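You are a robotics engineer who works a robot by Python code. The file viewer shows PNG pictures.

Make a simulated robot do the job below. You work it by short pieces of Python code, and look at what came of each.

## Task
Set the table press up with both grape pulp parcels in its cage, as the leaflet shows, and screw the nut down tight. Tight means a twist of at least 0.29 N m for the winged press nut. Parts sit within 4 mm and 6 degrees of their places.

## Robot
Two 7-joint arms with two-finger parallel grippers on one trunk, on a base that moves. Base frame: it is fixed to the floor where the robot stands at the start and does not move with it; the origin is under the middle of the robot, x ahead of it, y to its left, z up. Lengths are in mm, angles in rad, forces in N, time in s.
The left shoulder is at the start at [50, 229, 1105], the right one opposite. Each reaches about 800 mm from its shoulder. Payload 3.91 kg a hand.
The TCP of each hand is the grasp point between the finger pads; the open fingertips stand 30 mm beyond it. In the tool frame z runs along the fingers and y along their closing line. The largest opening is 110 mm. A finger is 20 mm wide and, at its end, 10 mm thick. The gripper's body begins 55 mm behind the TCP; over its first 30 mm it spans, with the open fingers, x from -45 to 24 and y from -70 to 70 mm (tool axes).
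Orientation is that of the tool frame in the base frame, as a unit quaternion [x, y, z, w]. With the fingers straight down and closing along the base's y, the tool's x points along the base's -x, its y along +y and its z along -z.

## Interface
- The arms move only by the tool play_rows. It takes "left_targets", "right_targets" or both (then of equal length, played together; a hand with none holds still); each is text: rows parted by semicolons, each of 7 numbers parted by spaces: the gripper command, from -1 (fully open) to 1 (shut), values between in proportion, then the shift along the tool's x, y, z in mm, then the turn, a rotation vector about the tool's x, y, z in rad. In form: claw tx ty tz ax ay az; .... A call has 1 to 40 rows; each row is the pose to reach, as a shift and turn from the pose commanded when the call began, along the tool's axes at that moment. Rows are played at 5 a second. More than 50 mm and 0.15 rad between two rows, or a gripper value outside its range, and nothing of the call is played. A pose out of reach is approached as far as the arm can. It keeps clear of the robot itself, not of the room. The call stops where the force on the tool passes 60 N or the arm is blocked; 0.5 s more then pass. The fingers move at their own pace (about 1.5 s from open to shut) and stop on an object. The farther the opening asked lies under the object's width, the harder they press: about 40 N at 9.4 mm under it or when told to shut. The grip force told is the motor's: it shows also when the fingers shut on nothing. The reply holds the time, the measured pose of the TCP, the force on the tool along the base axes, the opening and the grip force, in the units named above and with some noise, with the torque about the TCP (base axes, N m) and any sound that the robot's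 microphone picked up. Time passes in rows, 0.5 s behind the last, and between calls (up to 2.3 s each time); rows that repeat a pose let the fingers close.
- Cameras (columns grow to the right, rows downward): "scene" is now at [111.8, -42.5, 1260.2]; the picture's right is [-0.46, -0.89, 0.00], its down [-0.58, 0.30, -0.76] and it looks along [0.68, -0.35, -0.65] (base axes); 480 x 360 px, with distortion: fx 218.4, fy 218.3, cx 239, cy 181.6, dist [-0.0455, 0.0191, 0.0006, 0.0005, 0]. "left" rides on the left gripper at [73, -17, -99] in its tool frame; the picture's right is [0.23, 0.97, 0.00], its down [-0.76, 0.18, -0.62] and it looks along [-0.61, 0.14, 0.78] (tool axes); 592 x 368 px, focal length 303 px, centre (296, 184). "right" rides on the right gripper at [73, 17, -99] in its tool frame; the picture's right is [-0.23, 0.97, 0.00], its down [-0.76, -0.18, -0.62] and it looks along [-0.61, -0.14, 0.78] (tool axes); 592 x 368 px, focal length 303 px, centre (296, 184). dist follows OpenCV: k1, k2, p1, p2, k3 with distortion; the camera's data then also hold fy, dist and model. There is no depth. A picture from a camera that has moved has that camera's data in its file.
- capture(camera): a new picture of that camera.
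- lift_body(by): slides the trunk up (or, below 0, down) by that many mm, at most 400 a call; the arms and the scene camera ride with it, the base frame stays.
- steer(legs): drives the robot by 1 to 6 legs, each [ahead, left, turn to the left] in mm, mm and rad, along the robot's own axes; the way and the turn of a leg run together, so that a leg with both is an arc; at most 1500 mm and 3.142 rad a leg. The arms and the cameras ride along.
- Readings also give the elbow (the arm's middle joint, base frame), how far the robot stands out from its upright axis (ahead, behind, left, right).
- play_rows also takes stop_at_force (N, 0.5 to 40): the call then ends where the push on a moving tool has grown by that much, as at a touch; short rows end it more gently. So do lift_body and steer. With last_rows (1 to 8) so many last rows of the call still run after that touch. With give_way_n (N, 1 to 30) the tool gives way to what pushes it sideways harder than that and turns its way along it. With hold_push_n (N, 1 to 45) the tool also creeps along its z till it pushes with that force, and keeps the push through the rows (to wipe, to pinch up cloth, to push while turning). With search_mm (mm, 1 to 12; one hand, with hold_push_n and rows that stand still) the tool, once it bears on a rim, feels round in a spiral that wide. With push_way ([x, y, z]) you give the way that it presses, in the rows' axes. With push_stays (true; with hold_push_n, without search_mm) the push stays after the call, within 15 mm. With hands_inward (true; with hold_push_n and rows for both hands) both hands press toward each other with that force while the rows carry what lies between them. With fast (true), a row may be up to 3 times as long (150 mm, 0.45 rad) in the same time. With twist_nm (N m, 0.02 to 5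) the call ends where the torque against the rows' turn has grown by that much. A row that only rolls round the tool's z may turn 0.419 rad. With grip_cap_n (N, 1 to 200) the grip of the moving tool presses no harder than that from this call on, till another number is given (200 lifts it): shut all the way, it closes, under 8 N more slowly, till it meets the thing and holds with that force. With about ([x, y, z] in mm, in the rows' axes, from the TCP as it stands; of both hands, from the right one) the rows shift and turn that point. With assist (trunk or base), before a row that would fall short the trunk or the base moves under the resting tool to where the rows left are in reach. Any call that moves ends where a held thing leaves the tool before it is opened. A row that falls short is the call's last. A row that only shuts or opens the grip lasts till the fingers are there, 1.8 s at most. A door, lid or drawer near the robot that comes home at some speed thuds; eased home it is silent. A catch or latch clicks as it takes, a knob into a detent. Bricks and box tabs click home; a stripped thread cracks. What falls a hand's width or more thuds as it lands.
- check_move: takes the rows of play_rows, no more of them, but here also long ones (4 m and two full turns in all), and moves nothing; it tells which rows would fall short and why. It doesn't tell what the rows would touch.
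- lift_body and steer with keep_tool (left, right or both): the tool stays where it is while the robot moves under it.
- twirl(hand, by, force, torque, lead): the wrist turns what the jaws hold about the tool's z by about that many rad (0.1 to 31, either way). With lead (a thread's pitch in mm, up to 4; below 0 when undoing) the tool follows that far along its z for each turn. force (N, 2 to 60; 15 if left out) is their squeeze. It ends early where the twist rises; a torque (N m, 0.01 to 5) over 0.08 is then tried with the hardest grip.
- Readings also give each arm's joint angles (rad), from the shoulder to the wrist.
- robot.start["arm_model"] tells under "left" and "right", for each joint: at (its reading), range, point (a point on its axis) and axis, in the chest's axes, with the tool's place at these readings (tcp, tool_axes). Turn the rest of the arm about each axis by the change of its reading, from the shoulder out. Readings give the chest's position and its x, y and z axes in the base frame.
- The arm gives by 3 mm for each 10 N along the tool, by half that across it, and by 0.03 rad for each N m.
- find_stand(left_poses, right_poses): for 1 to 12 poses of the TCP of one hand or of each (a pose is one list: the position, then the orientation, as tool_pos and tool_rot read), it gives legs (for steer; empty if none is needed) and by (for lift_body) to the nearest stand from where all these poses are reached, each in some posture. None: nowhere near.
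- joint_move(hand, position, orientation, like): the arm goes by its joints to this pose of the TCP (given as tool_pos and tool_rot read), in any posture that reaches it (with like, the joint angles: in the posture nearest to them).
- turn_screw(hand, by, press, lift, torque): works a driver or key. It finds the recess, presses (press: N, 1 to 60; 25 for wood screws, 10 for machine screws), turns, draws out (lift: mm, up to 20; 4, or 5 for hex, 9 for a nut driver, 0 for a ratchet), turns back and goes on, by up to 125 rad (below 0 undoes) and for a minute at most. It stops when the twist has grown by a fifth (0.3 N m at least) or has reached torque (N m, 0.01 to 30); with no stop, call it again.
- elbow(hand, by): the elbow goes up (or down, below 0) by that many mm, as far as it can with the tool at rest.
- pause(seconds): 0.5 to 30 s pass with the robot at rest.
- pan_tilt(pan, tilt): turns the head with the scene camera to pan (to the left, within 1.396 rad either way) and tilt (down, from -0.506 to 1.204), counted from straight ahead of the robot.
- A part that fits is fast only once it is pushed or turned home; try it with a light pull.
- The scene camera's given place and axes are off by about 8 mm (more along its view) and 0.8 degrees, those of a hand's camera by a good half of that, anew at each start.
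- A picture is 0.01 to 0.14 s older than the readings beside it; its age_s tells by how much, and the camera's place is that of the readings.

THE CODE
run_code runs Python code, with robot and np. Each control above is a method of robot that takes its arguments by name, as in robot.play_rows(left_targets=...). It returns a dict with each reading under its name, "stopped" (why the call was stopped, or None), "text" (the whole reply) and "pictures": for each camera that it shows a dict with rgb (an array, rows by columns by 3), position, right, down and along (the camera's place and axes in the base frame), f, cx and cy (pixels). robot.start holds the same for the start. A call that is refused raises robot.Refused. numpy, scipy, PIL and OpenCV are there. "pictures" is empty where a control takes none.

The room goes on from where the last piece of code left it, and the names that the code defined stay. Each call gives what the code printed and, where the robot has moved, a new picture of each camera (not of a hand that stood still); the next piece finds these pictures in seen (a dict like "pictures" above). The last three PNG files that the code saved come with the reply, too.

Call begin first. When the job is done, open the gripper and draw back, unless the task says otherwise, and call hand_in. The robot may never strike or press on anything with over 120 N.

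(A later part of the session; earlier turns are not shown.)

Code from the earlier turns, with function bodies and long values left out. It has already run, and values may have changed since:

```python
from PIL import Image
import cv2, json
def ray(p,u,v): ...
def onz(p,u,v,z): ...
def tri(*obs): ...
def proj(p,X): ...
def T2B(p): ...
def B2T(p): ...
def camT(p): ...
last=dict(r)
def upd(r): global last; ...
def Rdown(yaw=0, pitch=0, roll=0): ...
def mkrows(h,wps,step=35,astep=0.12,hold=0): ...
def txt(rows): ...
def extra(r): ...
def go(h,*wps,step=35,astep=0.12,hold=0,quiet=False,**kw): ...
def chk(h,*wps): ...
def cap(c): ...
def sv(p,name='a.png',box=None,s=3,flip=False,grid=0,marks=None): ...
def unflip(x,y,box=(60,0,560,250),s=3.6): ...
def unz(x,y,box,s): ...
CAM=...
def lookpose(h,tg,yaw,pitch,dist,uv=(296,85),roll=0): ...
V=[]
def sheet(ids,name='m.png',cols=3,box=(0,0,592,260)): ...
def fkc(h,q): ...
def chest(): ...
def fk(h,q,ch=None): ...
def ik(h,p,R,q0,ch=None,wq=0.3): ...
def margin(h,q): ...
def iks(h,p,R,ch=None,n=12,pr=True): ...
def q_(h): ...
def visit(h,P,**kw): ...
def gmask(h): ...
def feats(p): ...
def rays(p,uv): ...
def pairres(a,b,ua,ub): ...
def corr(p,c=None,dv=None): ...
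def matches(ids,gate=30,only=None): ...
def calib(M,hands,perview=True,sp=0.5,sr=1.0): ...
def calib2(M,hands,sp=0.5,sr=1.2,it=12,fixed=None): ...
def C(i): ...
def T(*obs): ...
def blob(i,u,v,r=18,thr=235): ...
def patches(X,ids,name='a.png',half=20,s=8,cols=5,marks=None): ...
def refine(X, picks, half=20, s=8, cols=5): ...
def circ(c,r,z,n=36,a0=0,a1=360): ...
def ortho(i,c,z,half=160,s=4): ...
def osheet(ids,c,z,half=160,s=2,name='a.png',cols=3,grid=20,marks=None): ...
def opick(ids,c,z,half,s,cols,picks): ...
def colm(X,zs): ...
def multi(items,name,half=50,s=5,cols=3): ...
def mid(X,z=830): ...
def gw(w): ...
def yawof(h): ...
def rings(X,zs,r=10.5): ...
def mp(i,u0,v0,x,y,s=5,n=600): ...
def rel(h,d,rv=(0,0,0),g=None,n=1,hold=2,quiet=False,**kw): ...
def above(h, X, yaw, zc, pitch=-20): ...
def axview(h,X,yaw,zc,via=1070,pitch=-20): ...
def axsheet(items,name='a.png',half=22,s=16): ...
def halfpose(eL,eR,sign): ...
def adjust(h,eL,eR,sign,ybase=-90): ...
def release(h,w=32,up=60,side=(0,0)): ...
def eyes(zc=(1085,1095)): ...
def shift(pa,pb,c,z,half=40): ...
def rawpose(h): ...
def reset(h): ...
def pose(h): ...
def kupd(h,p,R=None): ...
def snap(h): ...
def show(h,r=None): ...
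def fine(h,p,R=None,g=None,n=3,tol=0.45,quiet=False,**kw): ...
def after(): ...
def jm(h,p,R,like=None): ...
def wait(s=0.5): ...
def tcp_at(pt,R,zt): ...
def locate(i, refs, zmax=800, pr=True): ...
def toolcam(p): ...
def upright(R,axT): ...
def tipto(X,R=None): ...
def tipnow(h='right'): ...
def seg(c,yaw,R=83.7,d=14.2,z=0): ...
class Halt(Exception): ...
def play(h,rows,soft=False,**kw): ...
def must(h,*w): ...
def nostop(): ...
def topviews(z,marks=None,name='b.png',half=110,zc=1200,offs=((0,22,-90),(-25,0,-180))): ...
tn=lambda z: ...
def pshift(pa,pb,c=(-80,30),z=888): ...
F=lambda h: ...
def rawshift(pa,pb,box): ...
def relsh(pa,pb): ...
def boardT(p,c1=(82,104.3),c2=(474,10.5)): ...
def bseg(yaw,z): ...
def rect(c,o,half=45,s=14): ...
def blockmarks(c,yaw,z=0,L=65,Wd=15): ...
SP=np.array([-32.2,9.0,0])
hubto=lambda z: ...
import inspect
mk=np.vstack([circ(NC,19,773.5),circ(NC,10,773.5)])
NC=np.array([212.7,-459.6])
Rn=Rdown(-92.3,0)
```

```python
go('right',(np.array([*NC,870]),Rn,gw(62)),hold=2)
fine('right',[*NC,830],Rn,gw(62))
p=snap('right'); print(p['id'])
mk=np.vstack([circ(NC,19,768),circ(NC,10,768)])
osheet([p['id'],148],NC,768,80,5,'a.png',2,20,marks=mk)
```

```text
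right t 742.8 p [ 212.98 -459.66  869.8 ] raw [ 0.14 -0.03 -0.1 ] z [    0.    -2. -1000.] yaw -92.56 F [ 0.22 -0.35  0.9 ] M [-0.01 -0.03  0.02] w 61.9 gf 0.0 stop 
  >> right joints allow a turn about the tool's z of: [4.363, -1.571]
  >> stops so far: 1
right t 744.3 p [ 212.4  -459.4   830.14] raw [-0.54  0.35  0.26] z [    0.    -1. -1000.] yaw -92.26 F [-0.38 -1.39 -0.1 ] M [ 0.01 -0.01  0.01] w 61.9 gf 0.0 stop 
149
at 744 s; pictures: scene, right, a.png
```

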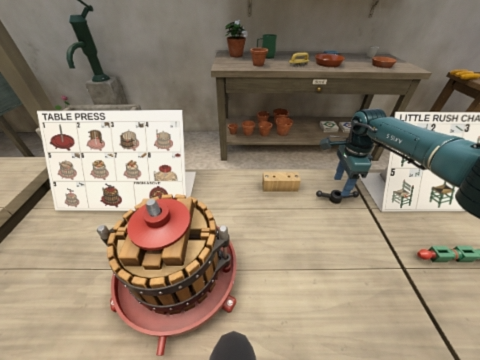

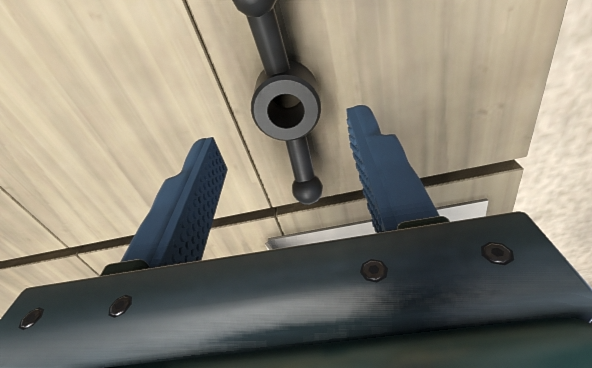

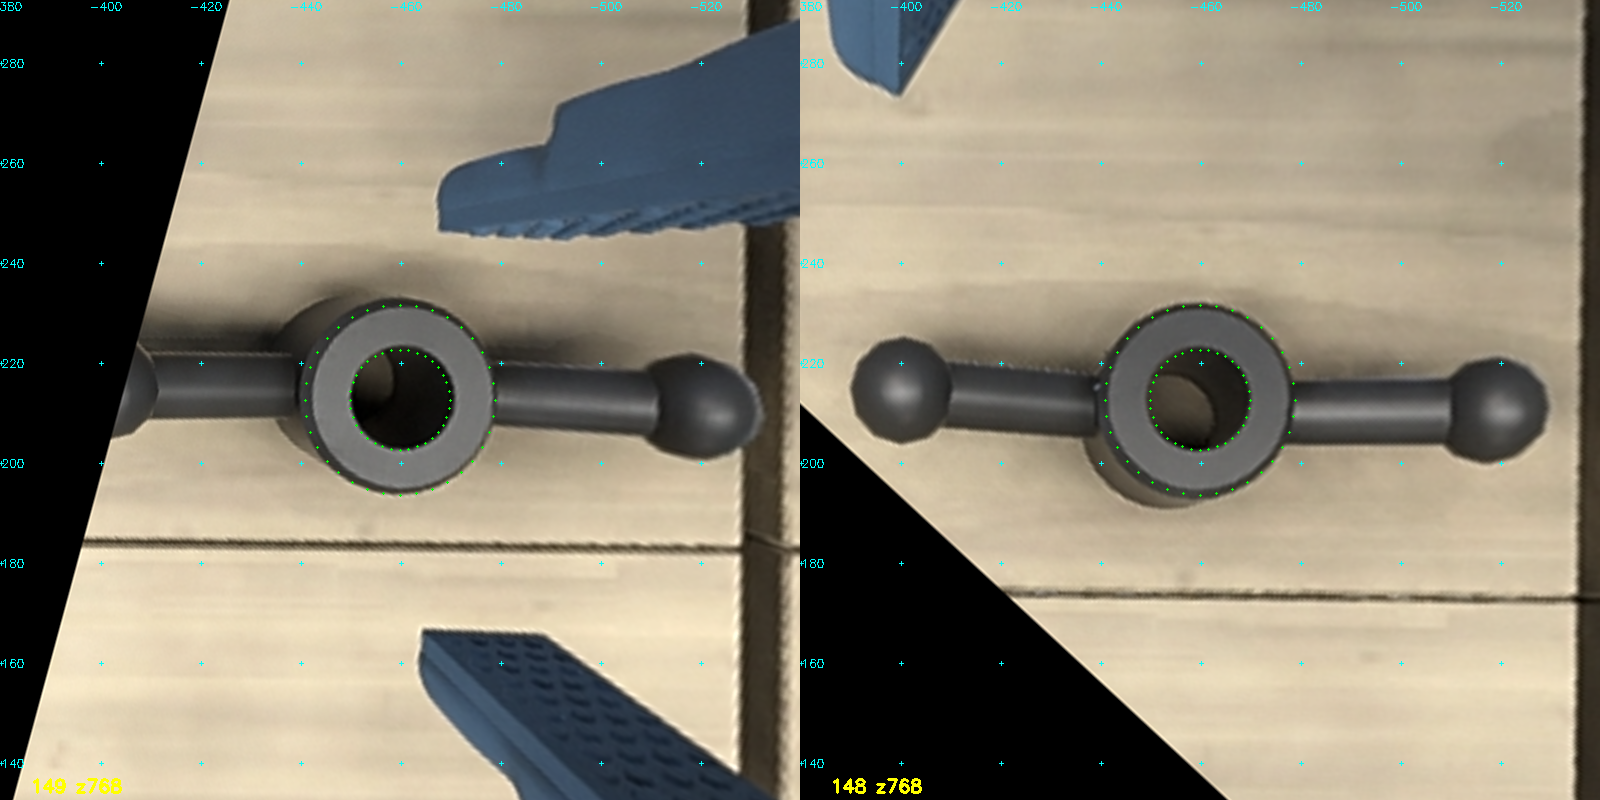

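```python
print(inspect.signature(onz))
c=C(149); print(onz(c,275,240,741),onz(c,487,201,741))
NC=np.array([213.1,-459.8])
go('right',(np.array([*NC,776]),Rn,gw(62)),step=10,hold=1,stop_at_force=4)
if not last['stopped']:
    fine('right',[*NC,775],Rn,gw(62))
    p=snap('right'); print(p['id'])
    osheet([p['id']],NC,768,60,7,'a.png',1,20,marks=np.vstack([circ(NC,19,768),circ(NC,10,768)]))
```

```text
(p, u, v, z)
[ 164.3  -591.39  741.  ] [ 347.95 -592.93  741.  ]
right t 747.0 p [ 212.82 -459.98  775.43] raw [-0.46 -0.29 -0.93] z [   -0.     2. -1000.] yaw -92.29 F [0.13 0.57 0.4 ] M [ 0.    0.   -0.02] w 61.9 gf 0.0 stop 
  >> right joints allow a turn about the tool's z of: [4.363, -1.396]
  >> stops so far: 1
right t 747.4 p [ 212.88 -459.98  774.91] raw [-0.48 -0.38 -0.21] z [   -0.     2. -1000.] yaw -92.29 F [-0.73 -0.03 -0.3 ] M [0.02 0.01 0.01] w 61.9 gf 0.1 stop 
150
at 747 s; pictures: scene, right, a.png
```

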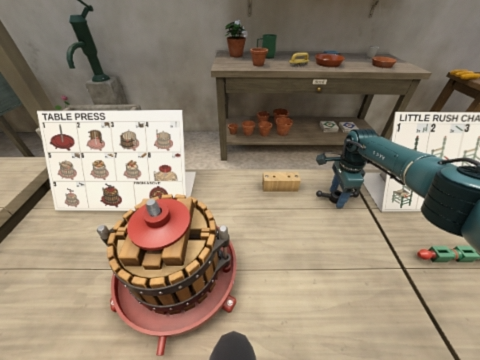

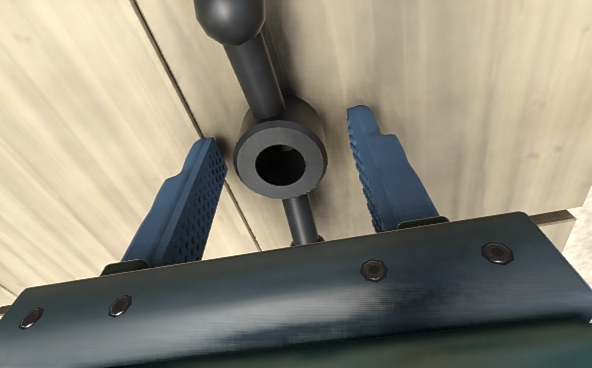

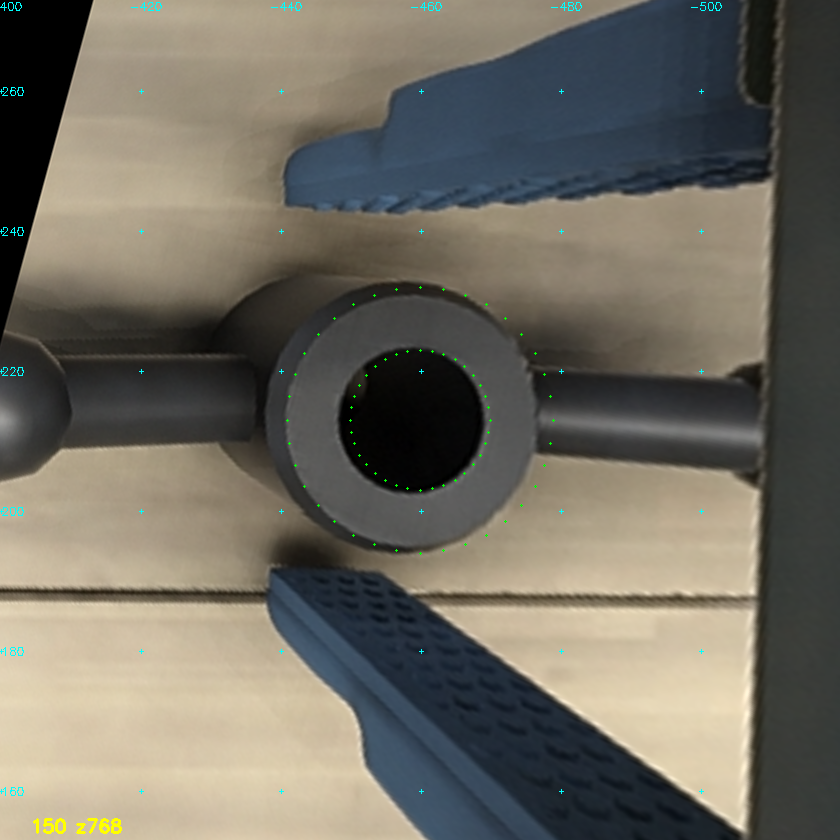

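```python
rel('right',[0.1,0.8,0],hold=1,quiet=True)
rel('right',[0,0,0],g=gw(46),hold=2,quiet=True)
rel('right',[0,0,0],g=1,hold=6,grip_cap_n=200)
pg=pose('right')[0].copy()
p=snap('right'); print(p['id'])
rel('right',[0,0,30],n=3,hold=4)
p=snap('right'); print(p['id'])
```

```text
right t 751.1 p [ 212.71 -459.54  774.97] raw [-0.44 -0.44  0.13] z [   -0.     3. -1000.] yaw -92.29 F [ 0.6  -0.54  0.1 ] M [0.02 0.03 0.  ] w 37.9 gf 39.9 stop 
151
right t 753.3 p [ 213.01 -459.    805.1 ] raw [0.05 1.4  0.3 ] z [   -1.     2. -1000.] yaw -92.34 F [ 0.    0.32 -3.8 ] M [ 0.06 -0.01  0.02] w 37.9 gf 40.0 stop 
152
at 753 s; pictures: scene, right
```

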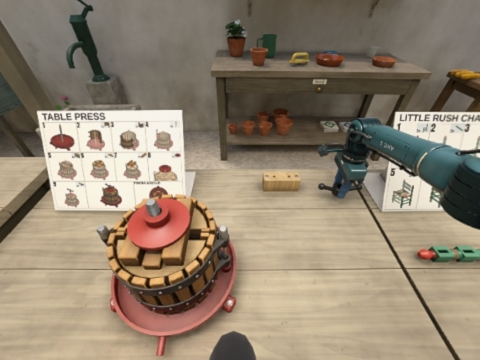

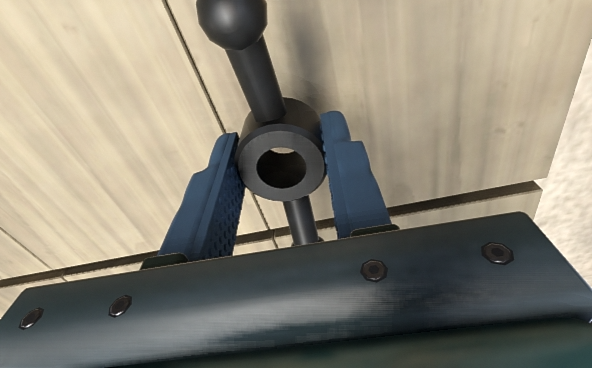

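```python
tc=toolcam(V[152])
mk=np.vstack([proj(tc,circ([0,0],10.25,7.2)),proj(tc,circ([0,0],17.5,7.2)),proj(tc,circ([0,0],19.3,9.2))])
sv(V[152],'a.png',(220,90,345,215),8,grid=10,marks=mk)
sv(V[151],'b.png',(220,90,345,215),8,grid=10,marks=mk)
print(np.abs(V[152]['rgb'][130:200,245:320].astype(int)-V[151]['rgb'][130:200,245:320]).mean())
```

```text
9.085206349206349
at 753 s; pictures: a.png, b.png
```

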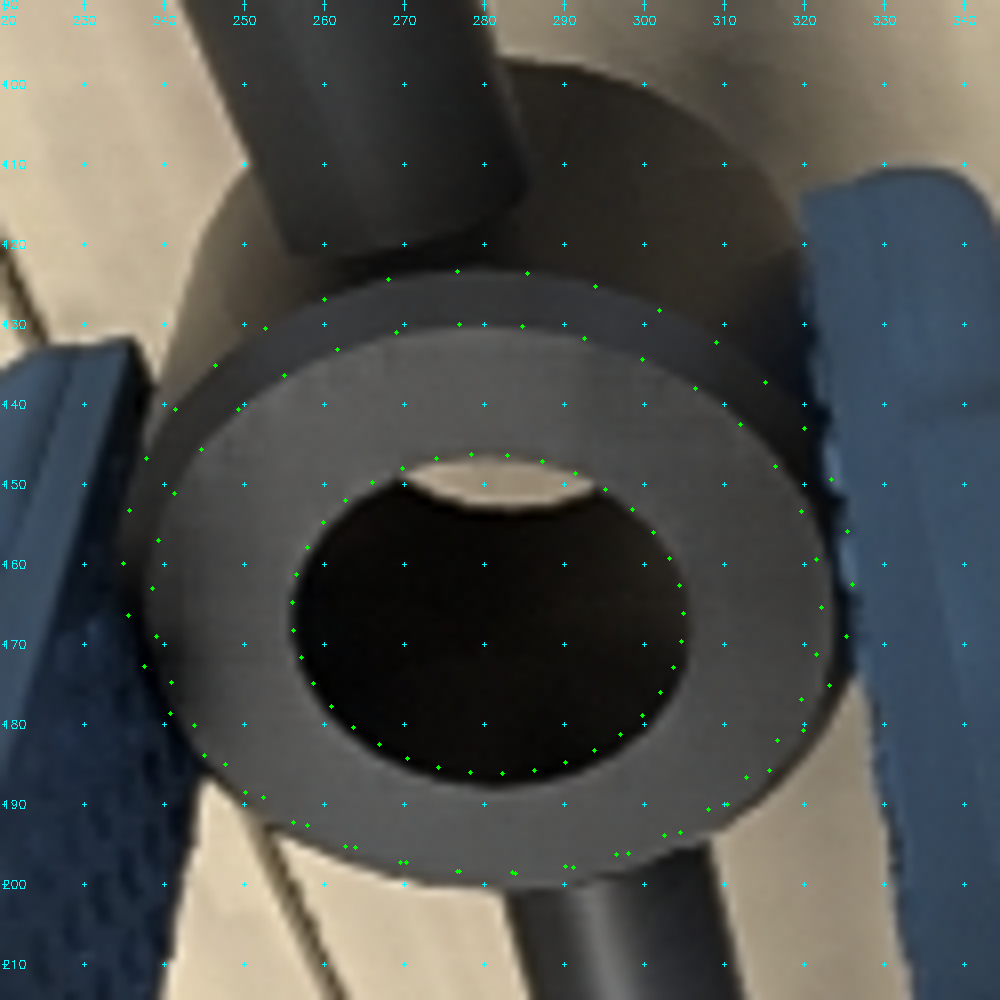

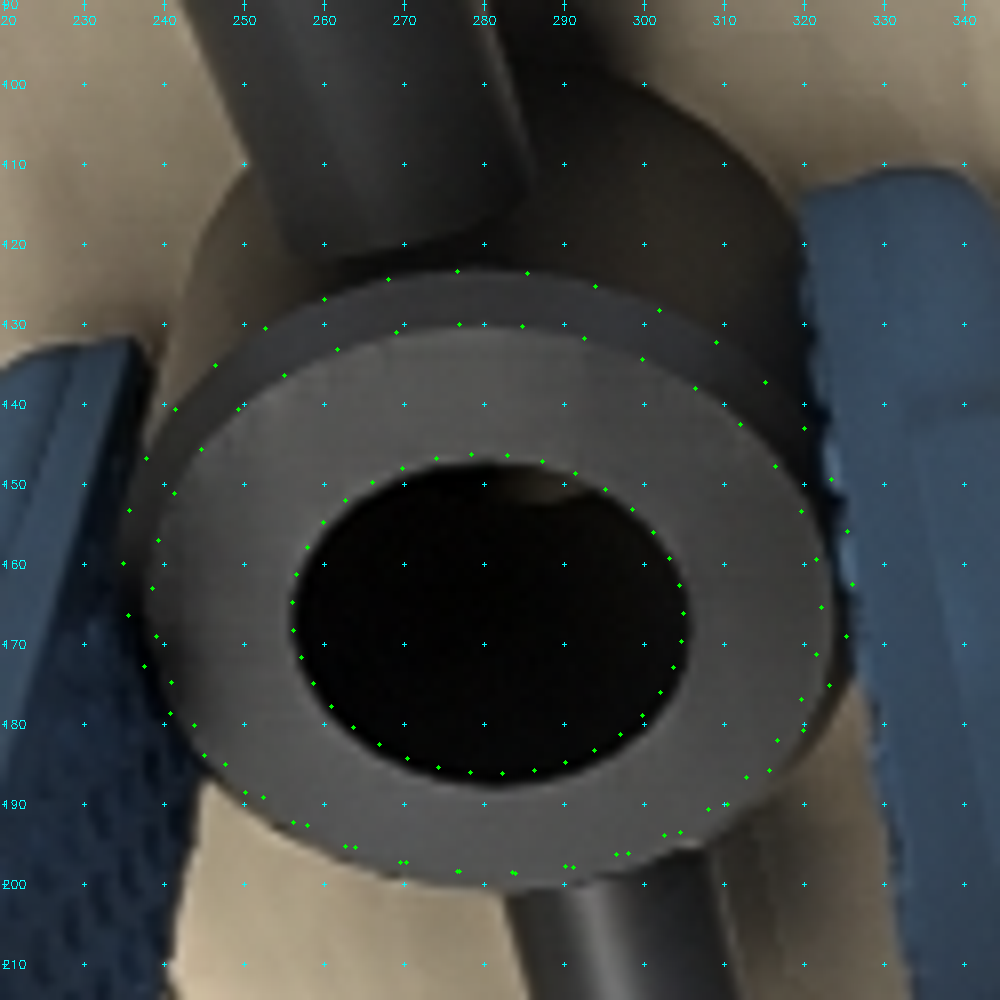

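```python
go('right',(np.array([200,-450,900]),Rn,1),(np.array([120,-380,1070]),Rdown(-90,0),1),hold=2)
print(q_('right'))
S3=lambda z: np.array([SP[0],SP[1],z])
chk('right',(S3(1070),Rdown(-90,0),1),(S3(1070),Rdown(0,0),1),(S3(1000),Rdown(0,0),1),(S3(1000),Rdown(-90,0),1),(S3(1000),Rdown(-180,0),1),(S3(1000),Rdown(-250,0),1))
print(last['text'])
```

```text
right t 756.1 p [ 119.83 -376.37 1069.6 ] raw [-0.04  0.89 -0.1 ] z [    2.    -3. -1000.] yaw -89.84 F [ 0.51  0.06 -3.2 ] M [-0.03  0.01  0.  ] w 37.9 gf 39.6 stop 
  >> right joints allow a turn about the tool's z of: [3.84, -2.094]
  >> stops so far: 1
[ 1.79  0.7  -1.5   1.37 -1.45  1.81 -0.89]
right every row is in reach
t: 756.1
left_tool_pos: [655.5, -136.2, 1091.7]
left_tool_rot: [0.719, -0.695, 0.0, 0.002]
left_ft_force: [-0.8, -0.3, -0.4]
left_mean force: [-0.12, -0.09, 0.05]
left_torque: [0.01, 0.0, -0.01]
left_grip_width: 109.8
left_finger_force: 0.0
left_joint angles: [1.976, 1.48, -1.499, 1.897, -1.365, 2.005, -0.745]
left_elbow: [451.9, 46.7, 1152.0]
right_tool_pos: [616.6, -835.1, 1069.5]
right_tool_rot: [0.81, 0.587, -0.001, 0.002]
right_ft_force: [0.5, -0.1, -3.2]
right_mean force: [-0.31, 0.05, -3.02]
right_torque: [-0.03, 0.02, 0.0]
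right_grip_width: 37.9
right_finger_force: 39.6
right_joint angles: [1.792, 0.7, -1.503, 1.368, -1.447, 1.81, -0.888]
right_elbow: [335.5, -918.5, 1186.8]
right joints allow a turn about the tool's z of: [3.84, -2.094]
trunk travel left (down, up): [-346.0, 157.0]
robot x, y, heading: [191.3, -433.7, -0.325]
stands out: [587.0, 295.0, 594.0, 477.0]
chest position: [191.9, -434.8, 1129.1]
chest axes: [[0.9474, -0.3202, -0.0003], [0.3202, 0.9474, 0.0002], [0.0003, -0.0003, 1.0]]
head pan, tilt: [0.0, 0.749]
stops so far: 1
at 756 s; pictures: scene, right
```

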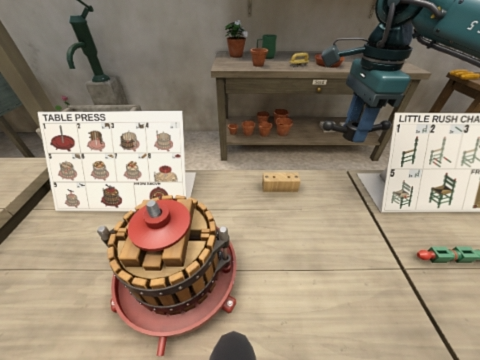

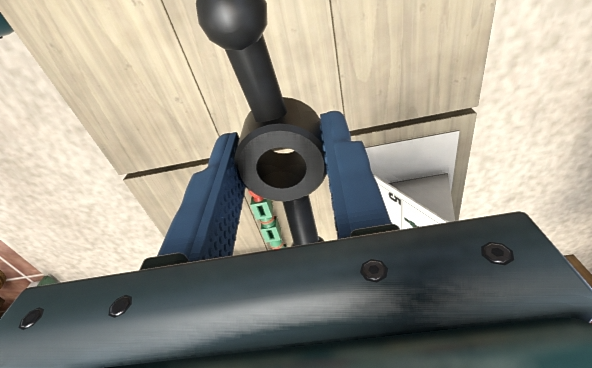

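```python
go('right',(S3(1085),Rdown(-90,0),1),hold=2)
fine('right',S3(1085),Rdown(-90,0),1)
p=snap('right'); print(p['id'])
mk=np.vstack([circ(SP,7.5,1000.6)])
sv(p,'a.png',(200,0,380,140),6,grid=10,marks=np.vstack([proj(corr(p),mk),proj(corr(p),circ(SP,21.5,974.5))]))
print(q_('right'),last['right_elbow'])
```

```text
right t 759.3 p [ -31.15    5.92 1085.97] raw [ 0.14 -0.4   0.13] z [    2.     0. -1000.] yaw -90.05 F [-0.79  1.11 -3.4 ] M [ 0.06  0.02 -0.01] w 37.9 gf 40.1 stop 
  >> right joints allow a turn about the tool's z of: [3.491, -2.967]
  >> stops so far: 1
right t 760.8 p [ -32.28    9.18 1084.88] raw [-0.18  0.4  -0.28] z [   -2.     0. -1000.] yaw -89.99 F [ 0.25 -0.44 -3.8 ] M [-0.03  0.02 -0.05] w 37.9 gf 40.0 stop 
153
[ 1.87 -0.18 -1.44  1.27 -1.3   1.72 -0.08] [464.6, -686.3, 1222.7]
at 761 s; pictures: scene, right, a.png
```

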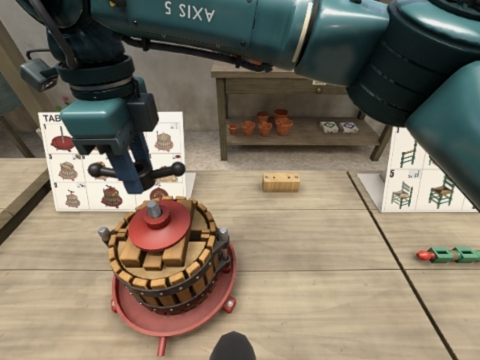

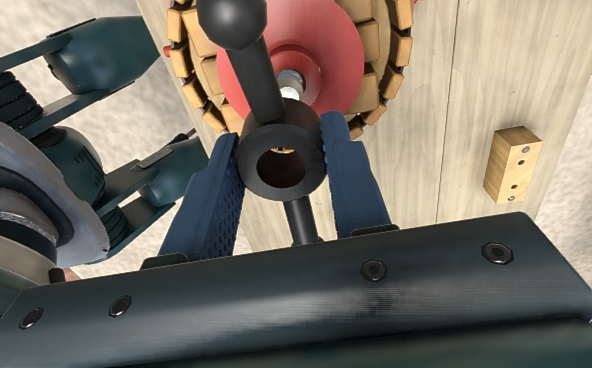

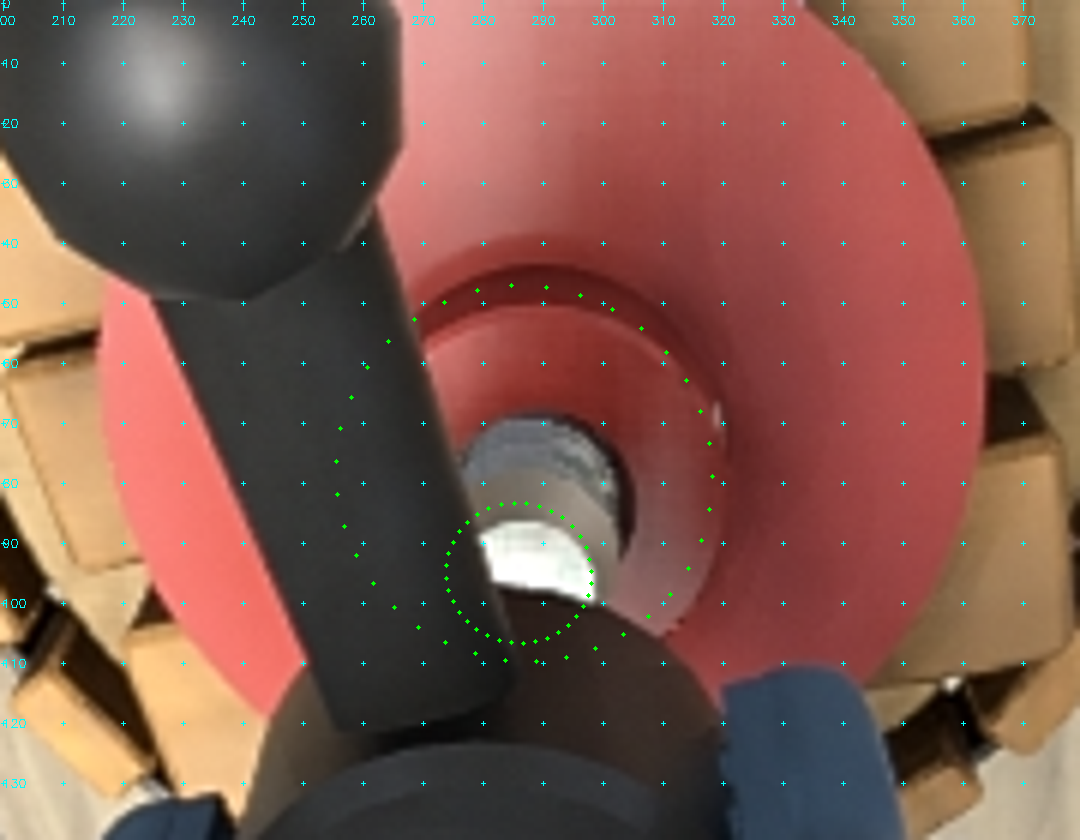

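```python
ids=[153]
for yw in (-180,-260,0):
    y0=yawof('right')
    if yw==0:
        go('right',(S3(1095),Rdown(-130,0),1),quiet=True)
    go('right',(S3(1095),Rdown(yw,0),1),hold=1,quiet=True)
    fine('right',S3(1095),Rdown(yw,0),1)
    ids.append(snap('right')['id']); print(q_('right'))
print(ids)
osheet(ids,SP,1000.6,25,16,'a.png',2,5,marks=circ(SP,7.5,1000.6))
```

```text
right t 765.0 p [ -32.18    9.2  1095.17] raw [0.04 0.37 0.33] z [   -0.     1. -1000.] yaw 179.97 F [-0.28 -0.09 -2.9 ] M [ 0.01  0.03 -0.03] w 37.9 gf 39.9 stop 
[ 1.99 -0.17 -1.55  1.27 -1.16  1.64  1.46]
right t 769.5 p [ -32.11    8.57 1094.88] raw [ 0.21 -1.02 -0.28] z [    1.    -0. -1000.] yaw 99.90 F [ 0.13  0.25 -2.  ] M [ 0.03 -0.01  0.02] w 37.9 gf 39.6 stop 
[ 2.14 -0.19 -1.72  1.26 -0.95  1.52  2.78]
right t 778.9 p [ -32.36    9.07 1095.07] raw [-0.29  0.13  0.13] z [    0.     0. -1000.] yaw -0.03 F [-0.13 -0.25 -3.6 ] M [ 0.04 -0.01  0.02] w 37.9 gf 40.0 stop 
[ 1.89 -0.19 -1.42  1.26 -1.29  1.75 -1.65]
[153, 154, 155, 156]
at 779 s; pictures: scene, right, a.png
```

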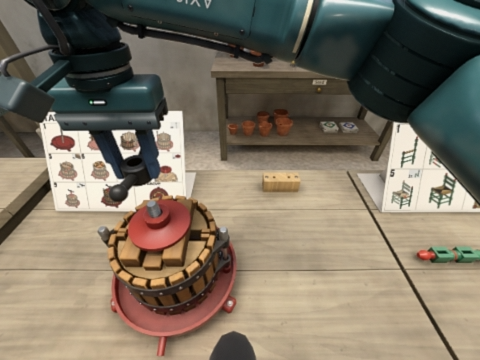

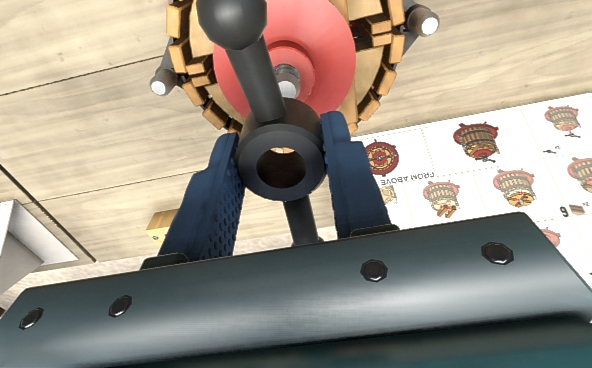

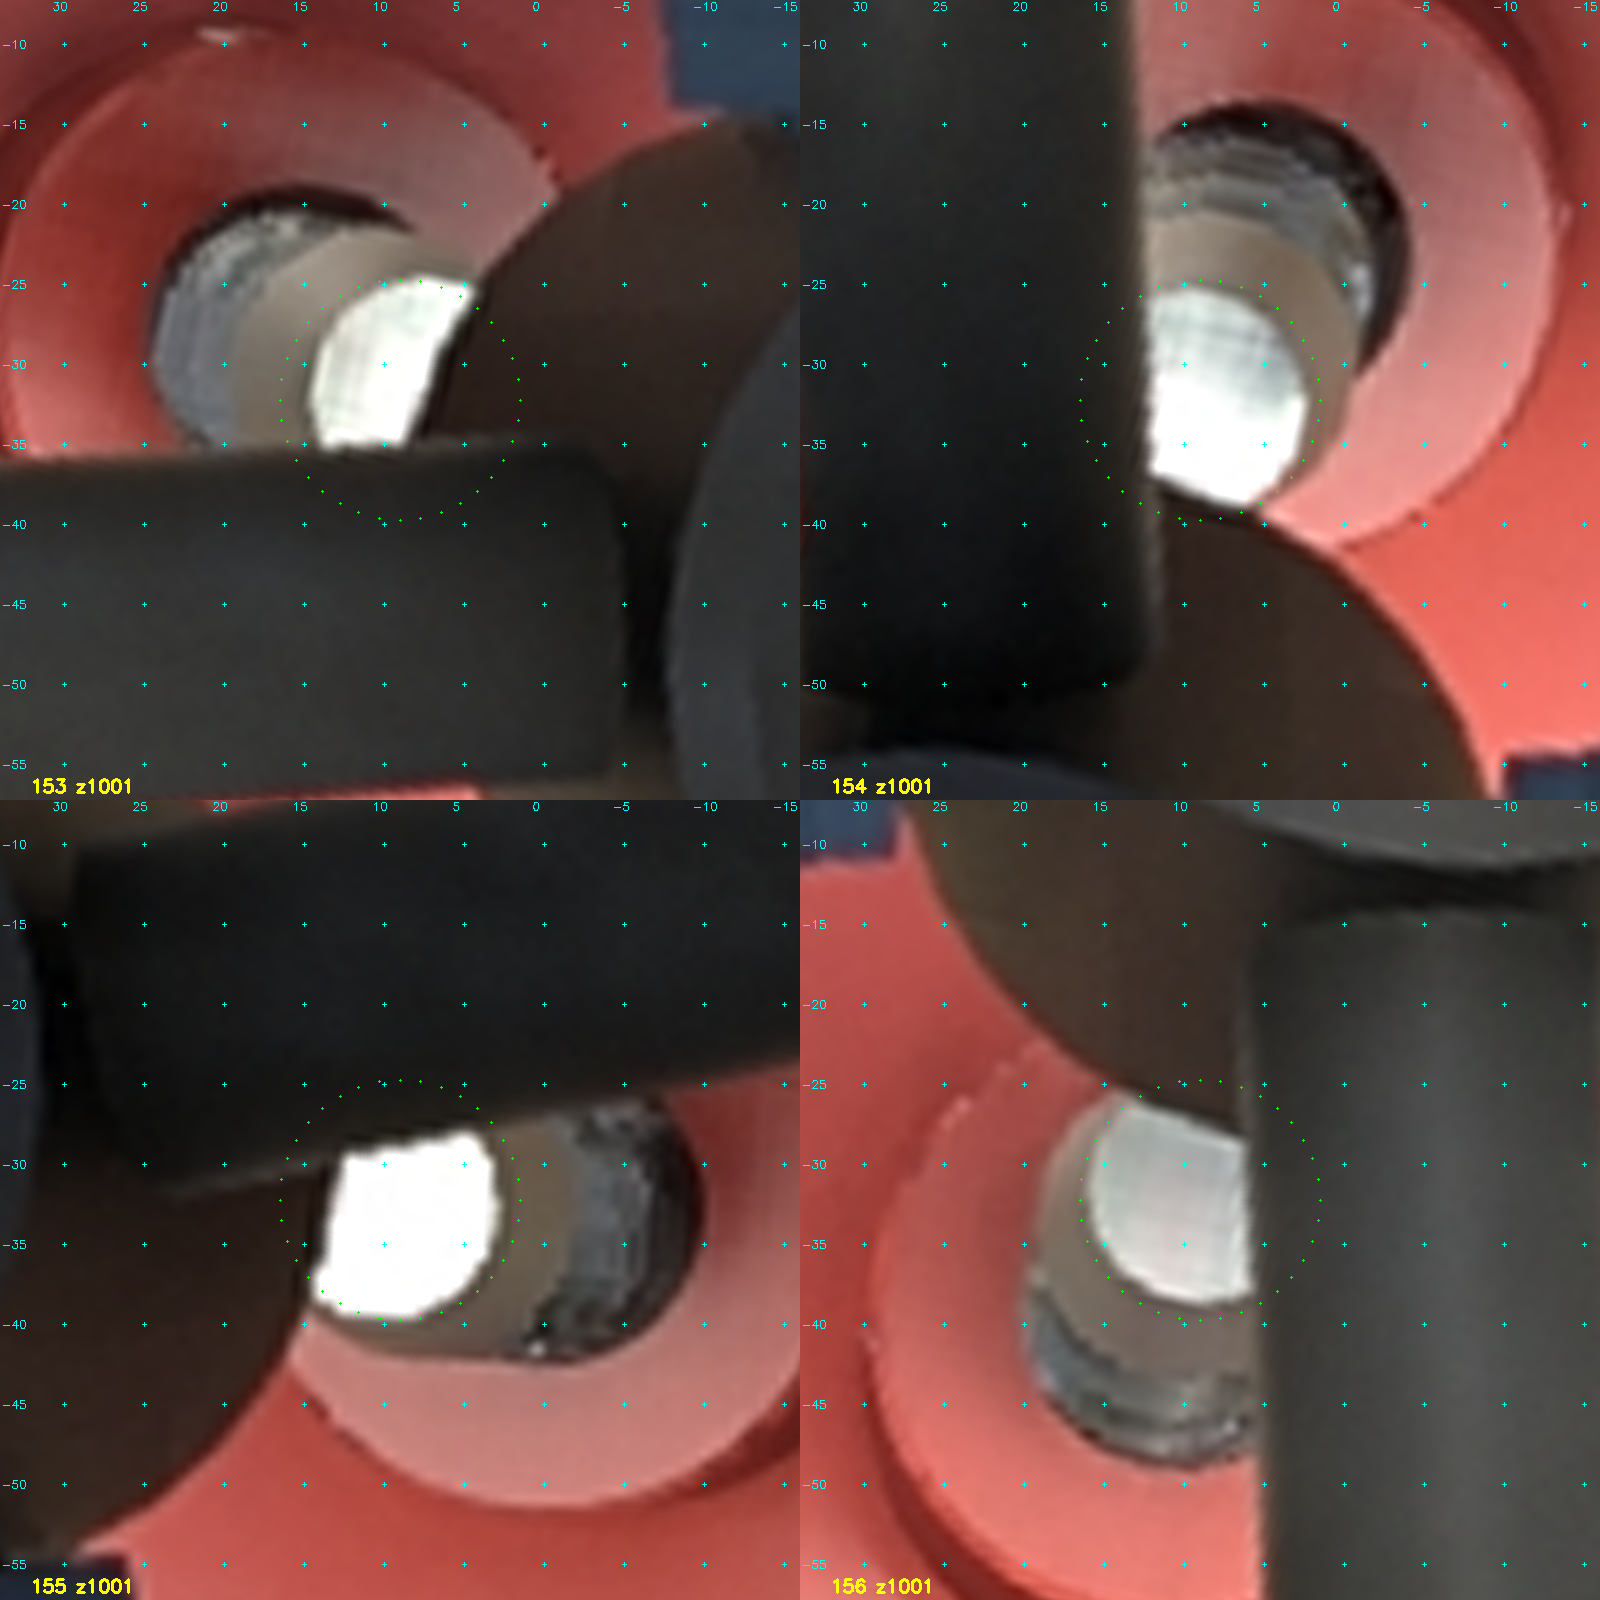

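```python
show('left'); print(q_('left'))
for yw,pt in ((270,35),(255,35),(240,35),(225,35)):
    ps=lookpose('left',S3(985),yw,pt,290); print(yw,pt,np.round(ps[0]))
    chk('left',(np.array([-64,320,1089]),Rdown(190,0)),ps)
```

```text
left t 778.9 p [ -64.01  301.57 1089.4 ] raw [ 0.82 -1.2   2.2 ] z [   -2.    -4. -1000.] yaw 110.28 F [-0.6   0.85  0.1 ] M [ 0.01  0.01 -0.03] w 109.8 gf 0.1 stop 
[ 1.97  1.48 -1.5   1.9  -1.36  2.   -0.74]
270 35 [ -39.  129. 1112.]
left every row is in reach
255 35 [  -7.  127. 1112.]
left every row is in reach
240 35 [  22.  116. 1112.]
left every row is in reach
225 35 [  48.   98. 1112.]
left every row is in reach
at 779 s; pictures: scene
```

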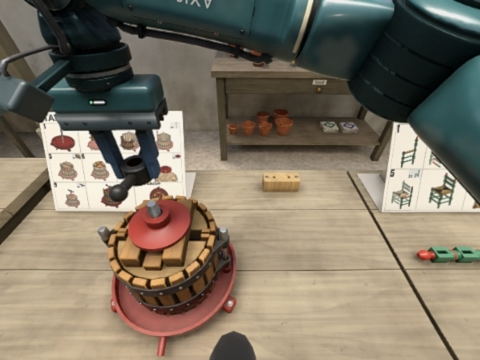

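```python
for yw,pt in ((270,55),(255,55),(240,55)):
    ps=lookpose('left',S3(990),yw,pt,360); print(yw,pt,np.round(ps[0]), np.round(ps[0]+ps[1]@CAM['left'][0]))
    chk('left',(np.array([-40,320,1100]),Rdown(190,0)),(np.array([-20,300,1100]),Rdown(yw,10)),ps)
```

```text
270 55 [ -44.  233. 1086.] [ -61.  356. 1083.]
left every row is in reach
255 55 [  14.  228. 1086.] [  30.  351. 1083.]
left every row is in reach
240 55 [  69.  209. 1086.] [ 116.  324. 1083.]
left every row is in reach
at 779 s; pictures: scene
```

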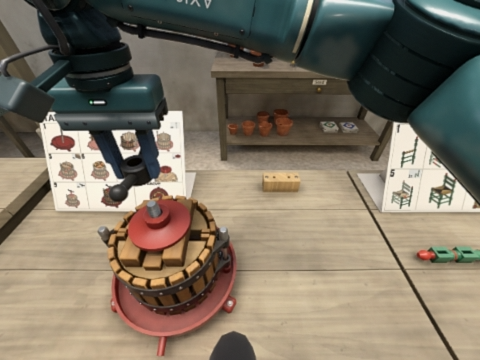

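```python
go('left',(np.array([-40,320,1100]),Rdown(190,0)),astep=0.14,quiet=True)
go('left',(np.array([-30,300,1100]),Rdown(268,10)),(np.array([-40,235,1040]),Rdown(268,55)),astep=0.14,hold=2)
print(q_('left'))
go('right',(S3(1045),Rdown(40,0),1),step=15,hold=1)
fine('right',S3(1043),Rdown(40,0),1)
def side(name='a.png',s=7):
    p=snap('left'); c=corr(p); u,v=proj(c,S3(990))[0] if np.ndim(proj(c,S3(990)))==2 else proj(c,S3(990))
    mk=proj(c,np.array([[SP[0]+dx,SP[1],z] for z in range(940,1041,10) for dx in(-30,30)]))
    sv(p,name,(int(u)-80,int(v)-60,int(u)+80,int(v)+70),s,marks=mk); return p
p=side(); print(p['id'])
```

```text
left t 785.1 p [ -40.62  235.38 1040.17] raw [-0.11  0.06  0.03] z [ -33. -817. -575.] yaw -92.15 F [ 0.6  -0.22  0.5 ] M [ 0.02  0.02 -0.01] w 109.8 gf 0.0 stop 
  >> left joints allow a turn about the tool's z of: [4.538, -1.222]
  >> stops so far: 1
[ 1.62  1.56 -1.56  1.68 -0.61  1.53  1.67]
right t 786.7 p [ -31.79    9.8  1045.43] raw [0.25 0.5  0.27] z [   -2.    -1. -1000.] yaw 39.94 F [-0.09  0.28 -3.1 ] M [ 0.01 -0.01  0.02] w 37.9 gf 39.8 stop 
  >> right joints allow a turn about the tool's z of: [5.585, -0.698]
  >> stops so far: 1
right t 787.1 p [ -32.26    8.82 1042.71] raw [-0.08 -0.26 -0.41] z [   -1.    -0. -1000.] yaw 39.96 F [-0.03  0.73 -3.9 ] M [-0.01 -0.01 -0.02] w 37.9 gf 40.2 stop 
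157
at 787 s; pictures: scene, right, left, a.png
```

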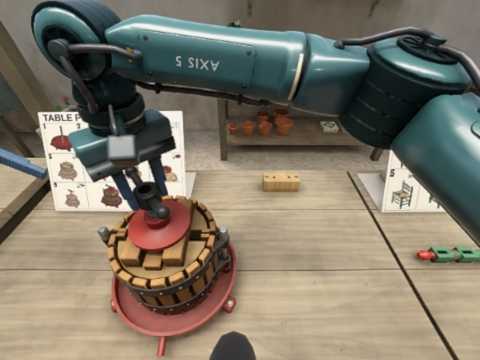

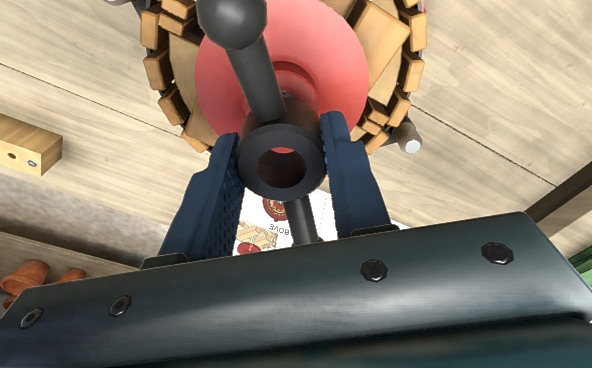

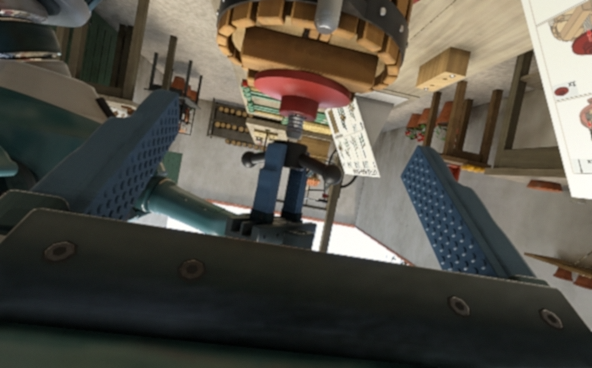

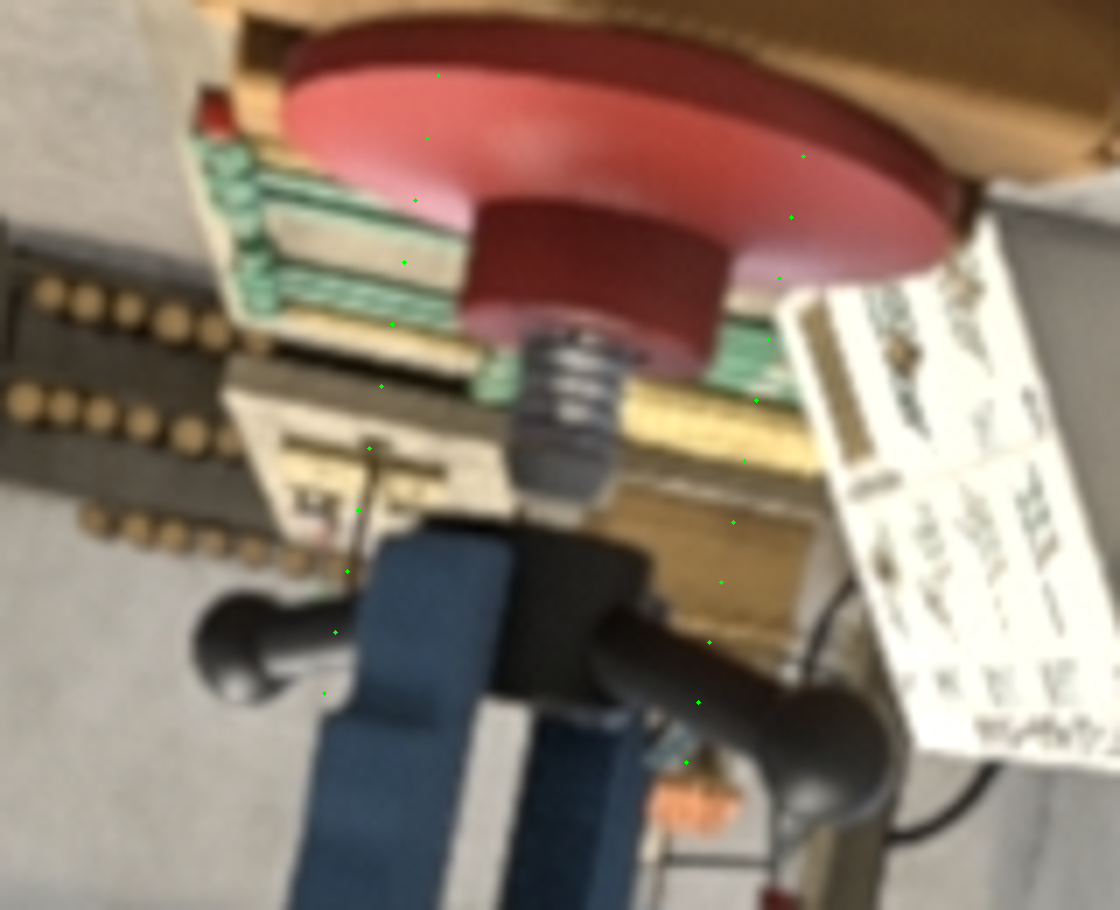

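```python
def sideim(p,z0=915,z1=1045,hw=80,s=6):
    c=corr(p); xs=np.arange(SP[0]+hw,SP[0]-hw,-1/s); zs=np.arange(z1,z0,-1/s)
    X,Z=np.meshgrid(xs,zs); uv=proj(c,np.stack([X.ravel(),np.full(X.size,SP[1]),Z.ravel()],1)).astype(np.float32)
    a=cv2.remap(p['rgb'],uv[:,0].reshape(X.shape),uv[:,1].reshape(X.shape),cv2.INTER_CUBIC)
    a=(255*(a/255.)**0.75).astype(np.uint8)
    for z in range(int(np.ceil(z0/10))*10,z1,10):
        y=int((z1-z)*s); cv2.putText(a,str(z),(1,y+4),0,0.4,(0,255,255),1)
        for dx in(-60,-30,0,30,60): cv2.drawMarker(a,(int((hw-dx)*s),y),(0,255,255),cv2.MARKER_CROSS,4,1)
    cv2.putText(a,str(p['id']),(50,20),0,0.6,(255,255,0),2)
    return a
def side(name='a.png',ref=None):
    p=snap('left'); ims=[sideim(p,s=5)]
    if ref is not None: ims=[sideim(V[ref],s=5)]+ims
    Image.fromarray(np.hstack(ims)).save(name); return p
rel('right',[0,0,-24],n=16,hold=0,stop_at_force=4)
wait(0.6); show('right')
p=side(ref=157)
```

```text
right t 789.8 p [ -32.08    8.44 1028.3 ] raw [0. 0. 0.] z [    3.     2. -1000.] yaw 40.12 F [-0.63  1.27 -2.8 ] M [ 0.04  0.01 -0.02] w 37.9 gf 40.2 stop stopped in row 11 (right hand): the force on the tool changed by as mu
right t 790.4 p [ -32.08    8.44 1028.3 ] raw [0. 0. 0.] z [    3.     2. -1000.] yaw 40.12 F [ 0.73  0.35 -3.2 ] M [ 0.    0.09 -0.04] w 37.9 gf 40.3 stop
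at 790 s; pictures: scene, right, a.png
```

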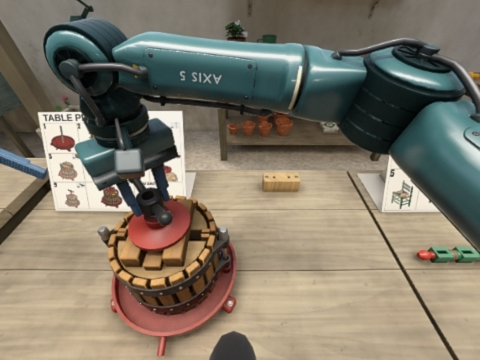

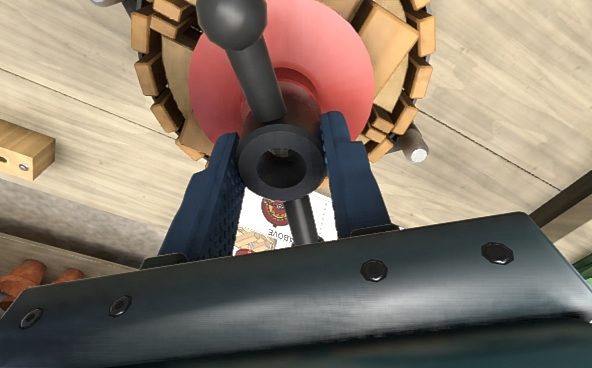

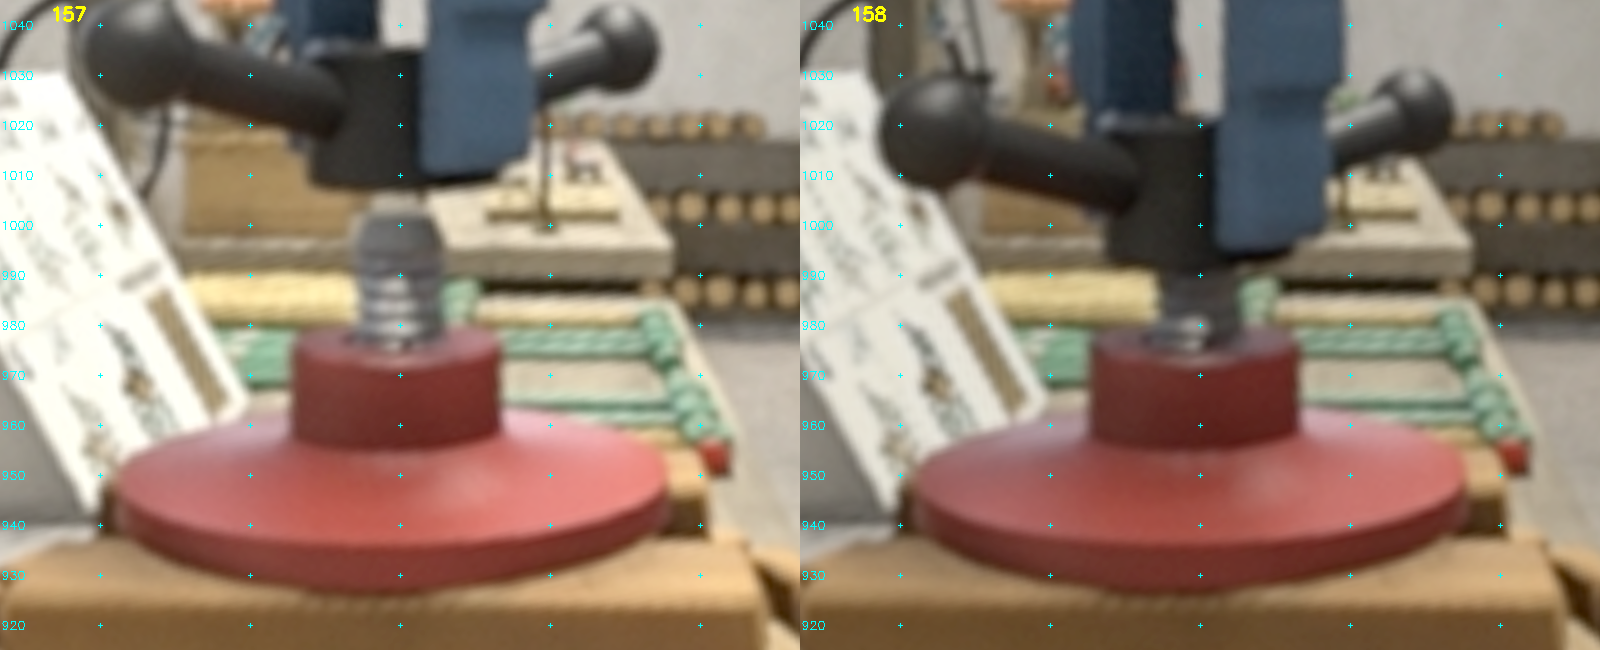

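```python
def turn(a,n,lead=0,hold=2,g=1,quiet=False,**kw):
    rows=[[g,0,0,lead*a/(2*np.pi)*(k+1)/n,0,0,a*(k+1)/n] for k in range(n)]; rows+=[rows[-1]]*hold
    r=play('right',rows,**kw)
    if not quiet: show('right'); extra(r)
    return r
r=turn(np.pi/2,8,hold_push_n=5,twist_nm=0.2)
print(r['text'])
```

```text
right t 792.5 p [ -32.33    9.51 1027.8 ] raw [0. 0. 0.] z [    1.    -2. -1000.] yaw -49.90 F [0.95 0.95 2.8 ] M [-0.25  0.17  0.04] w 37.9 gf 39.9 stop 
  >> right joints allow a turn about the tool's z of: [4.014, -2.269]
  >> stops so far: 1
t: 792.5
left_tool_pos: [656.2, -204.3, 1040.5]
left_tool_rot: [0.729, 0.506, -0.379, 0.262]
left_ft_force: [-0.4, 0.4, -0.8]
left_mean force: [0.28, -0.08, 0.35]
left_torque: [0.02, 0.01, 0.02]
left_grip_width: 109.8
left_finger_force: 0.1
left_joint angles: [1.618, 1.562, -1.56, 1.684, -0.613, 1.532, 1.672]
left_elbow: [432.6, 51.9, 1133.5]
right_tool_pos: [593.3, -421.8, 1027.8]
right_tool_rot: [0.561, 0.828, -0.001, 0.001]
right_ft_force: [1.2, 0.6, 2.8]
right_mean force: [0.73, 0.91, 1.35]
right_torque: [-0.18, 0.24, 0.04]
right_grip_width: 37.9
right_finger_force: 39.9
right_joint angles: [1.801, -0.168, -1.539, 1.353, -1.351, 1.614, -0.75]
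right_elbow: [468.5, -696.1, 1203.7]
right joints allow a turn about the tool's z of: [4.014, -2.269]
trunk travel left (down, up): [-351.0, 152.0]
robot x, y, heading: [191.3, -433.7, -0.325]
stands out: [439.0, 295.0, 597.0, 295.0]
chest position: [190.9, -435.5, 1130.6]
chest axes: [[0.9474, -0.3202, 0.0001], [0.3202, 0.9474, -0.0002], [-0.0001, 0.0002, 1.0]]
head pan, tilt: [0.0, 0.749]
stops so far: 1
at 793 s; pictures: scene, right
```

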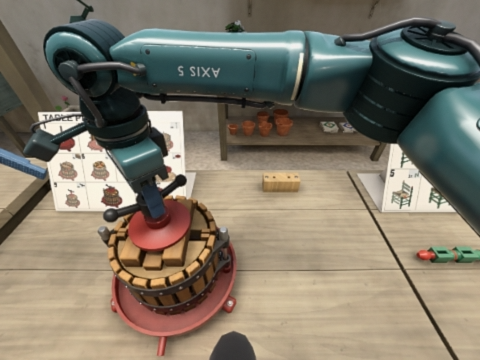

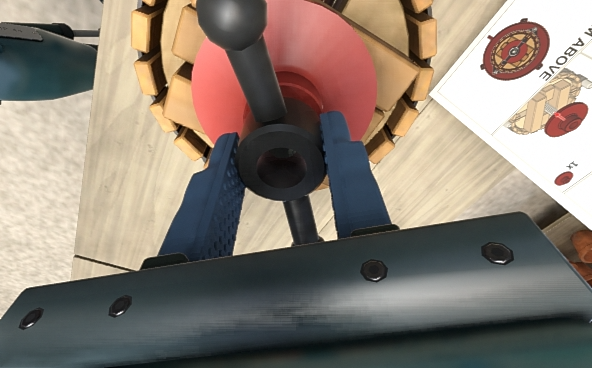

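```python
r=turn(np.pi/2,8,hold_push_n=5,twist_nm=0.2)
r=turn(np.radians(110),9,hold_push_n=5,twist_nm=0.2)
wait(1); show('right')
p=side(ref=158)
```

```text
right t 794.8 p [ -32.05    9.29 1026.1 ] raw [0. 0. 0.] z [   -2.    -1. -1000.] yaw -139.88 F [0.32 1.26 3.3 ] M [-0.31  0.05  0.05] w 37.9 gf 40.0 stop 
  >> right joints allow a turn about the tool's z of: [2.443, -3.84]
  >> stops so far: 1
right t 797.1 p [ -31.83    8.94 1024.8 ] raw [0. 0. 0.] z [   -1.     3. -1000.] yaw 110.12 F [0.57 1.14 3.1 ] M [-0.06  0.05 -0.01] w 37.9 gf 40.5 stop 
  >> right joints allow a turn about the tool's z of: [0.524, -5.76]
  >> stops so far: 1
right t 798.1 p [ -31.83    8.94 1024.8 ] raw [0. 0. 0.] z [   -1.     3. -1000.] yaw 110.12 F [-0.51  0.25  3.  ] M [-0.01 -0.09 -0.01] w 37.9 gf 39.6 stop
at 798 s; pictures: scene, right, a.png
```

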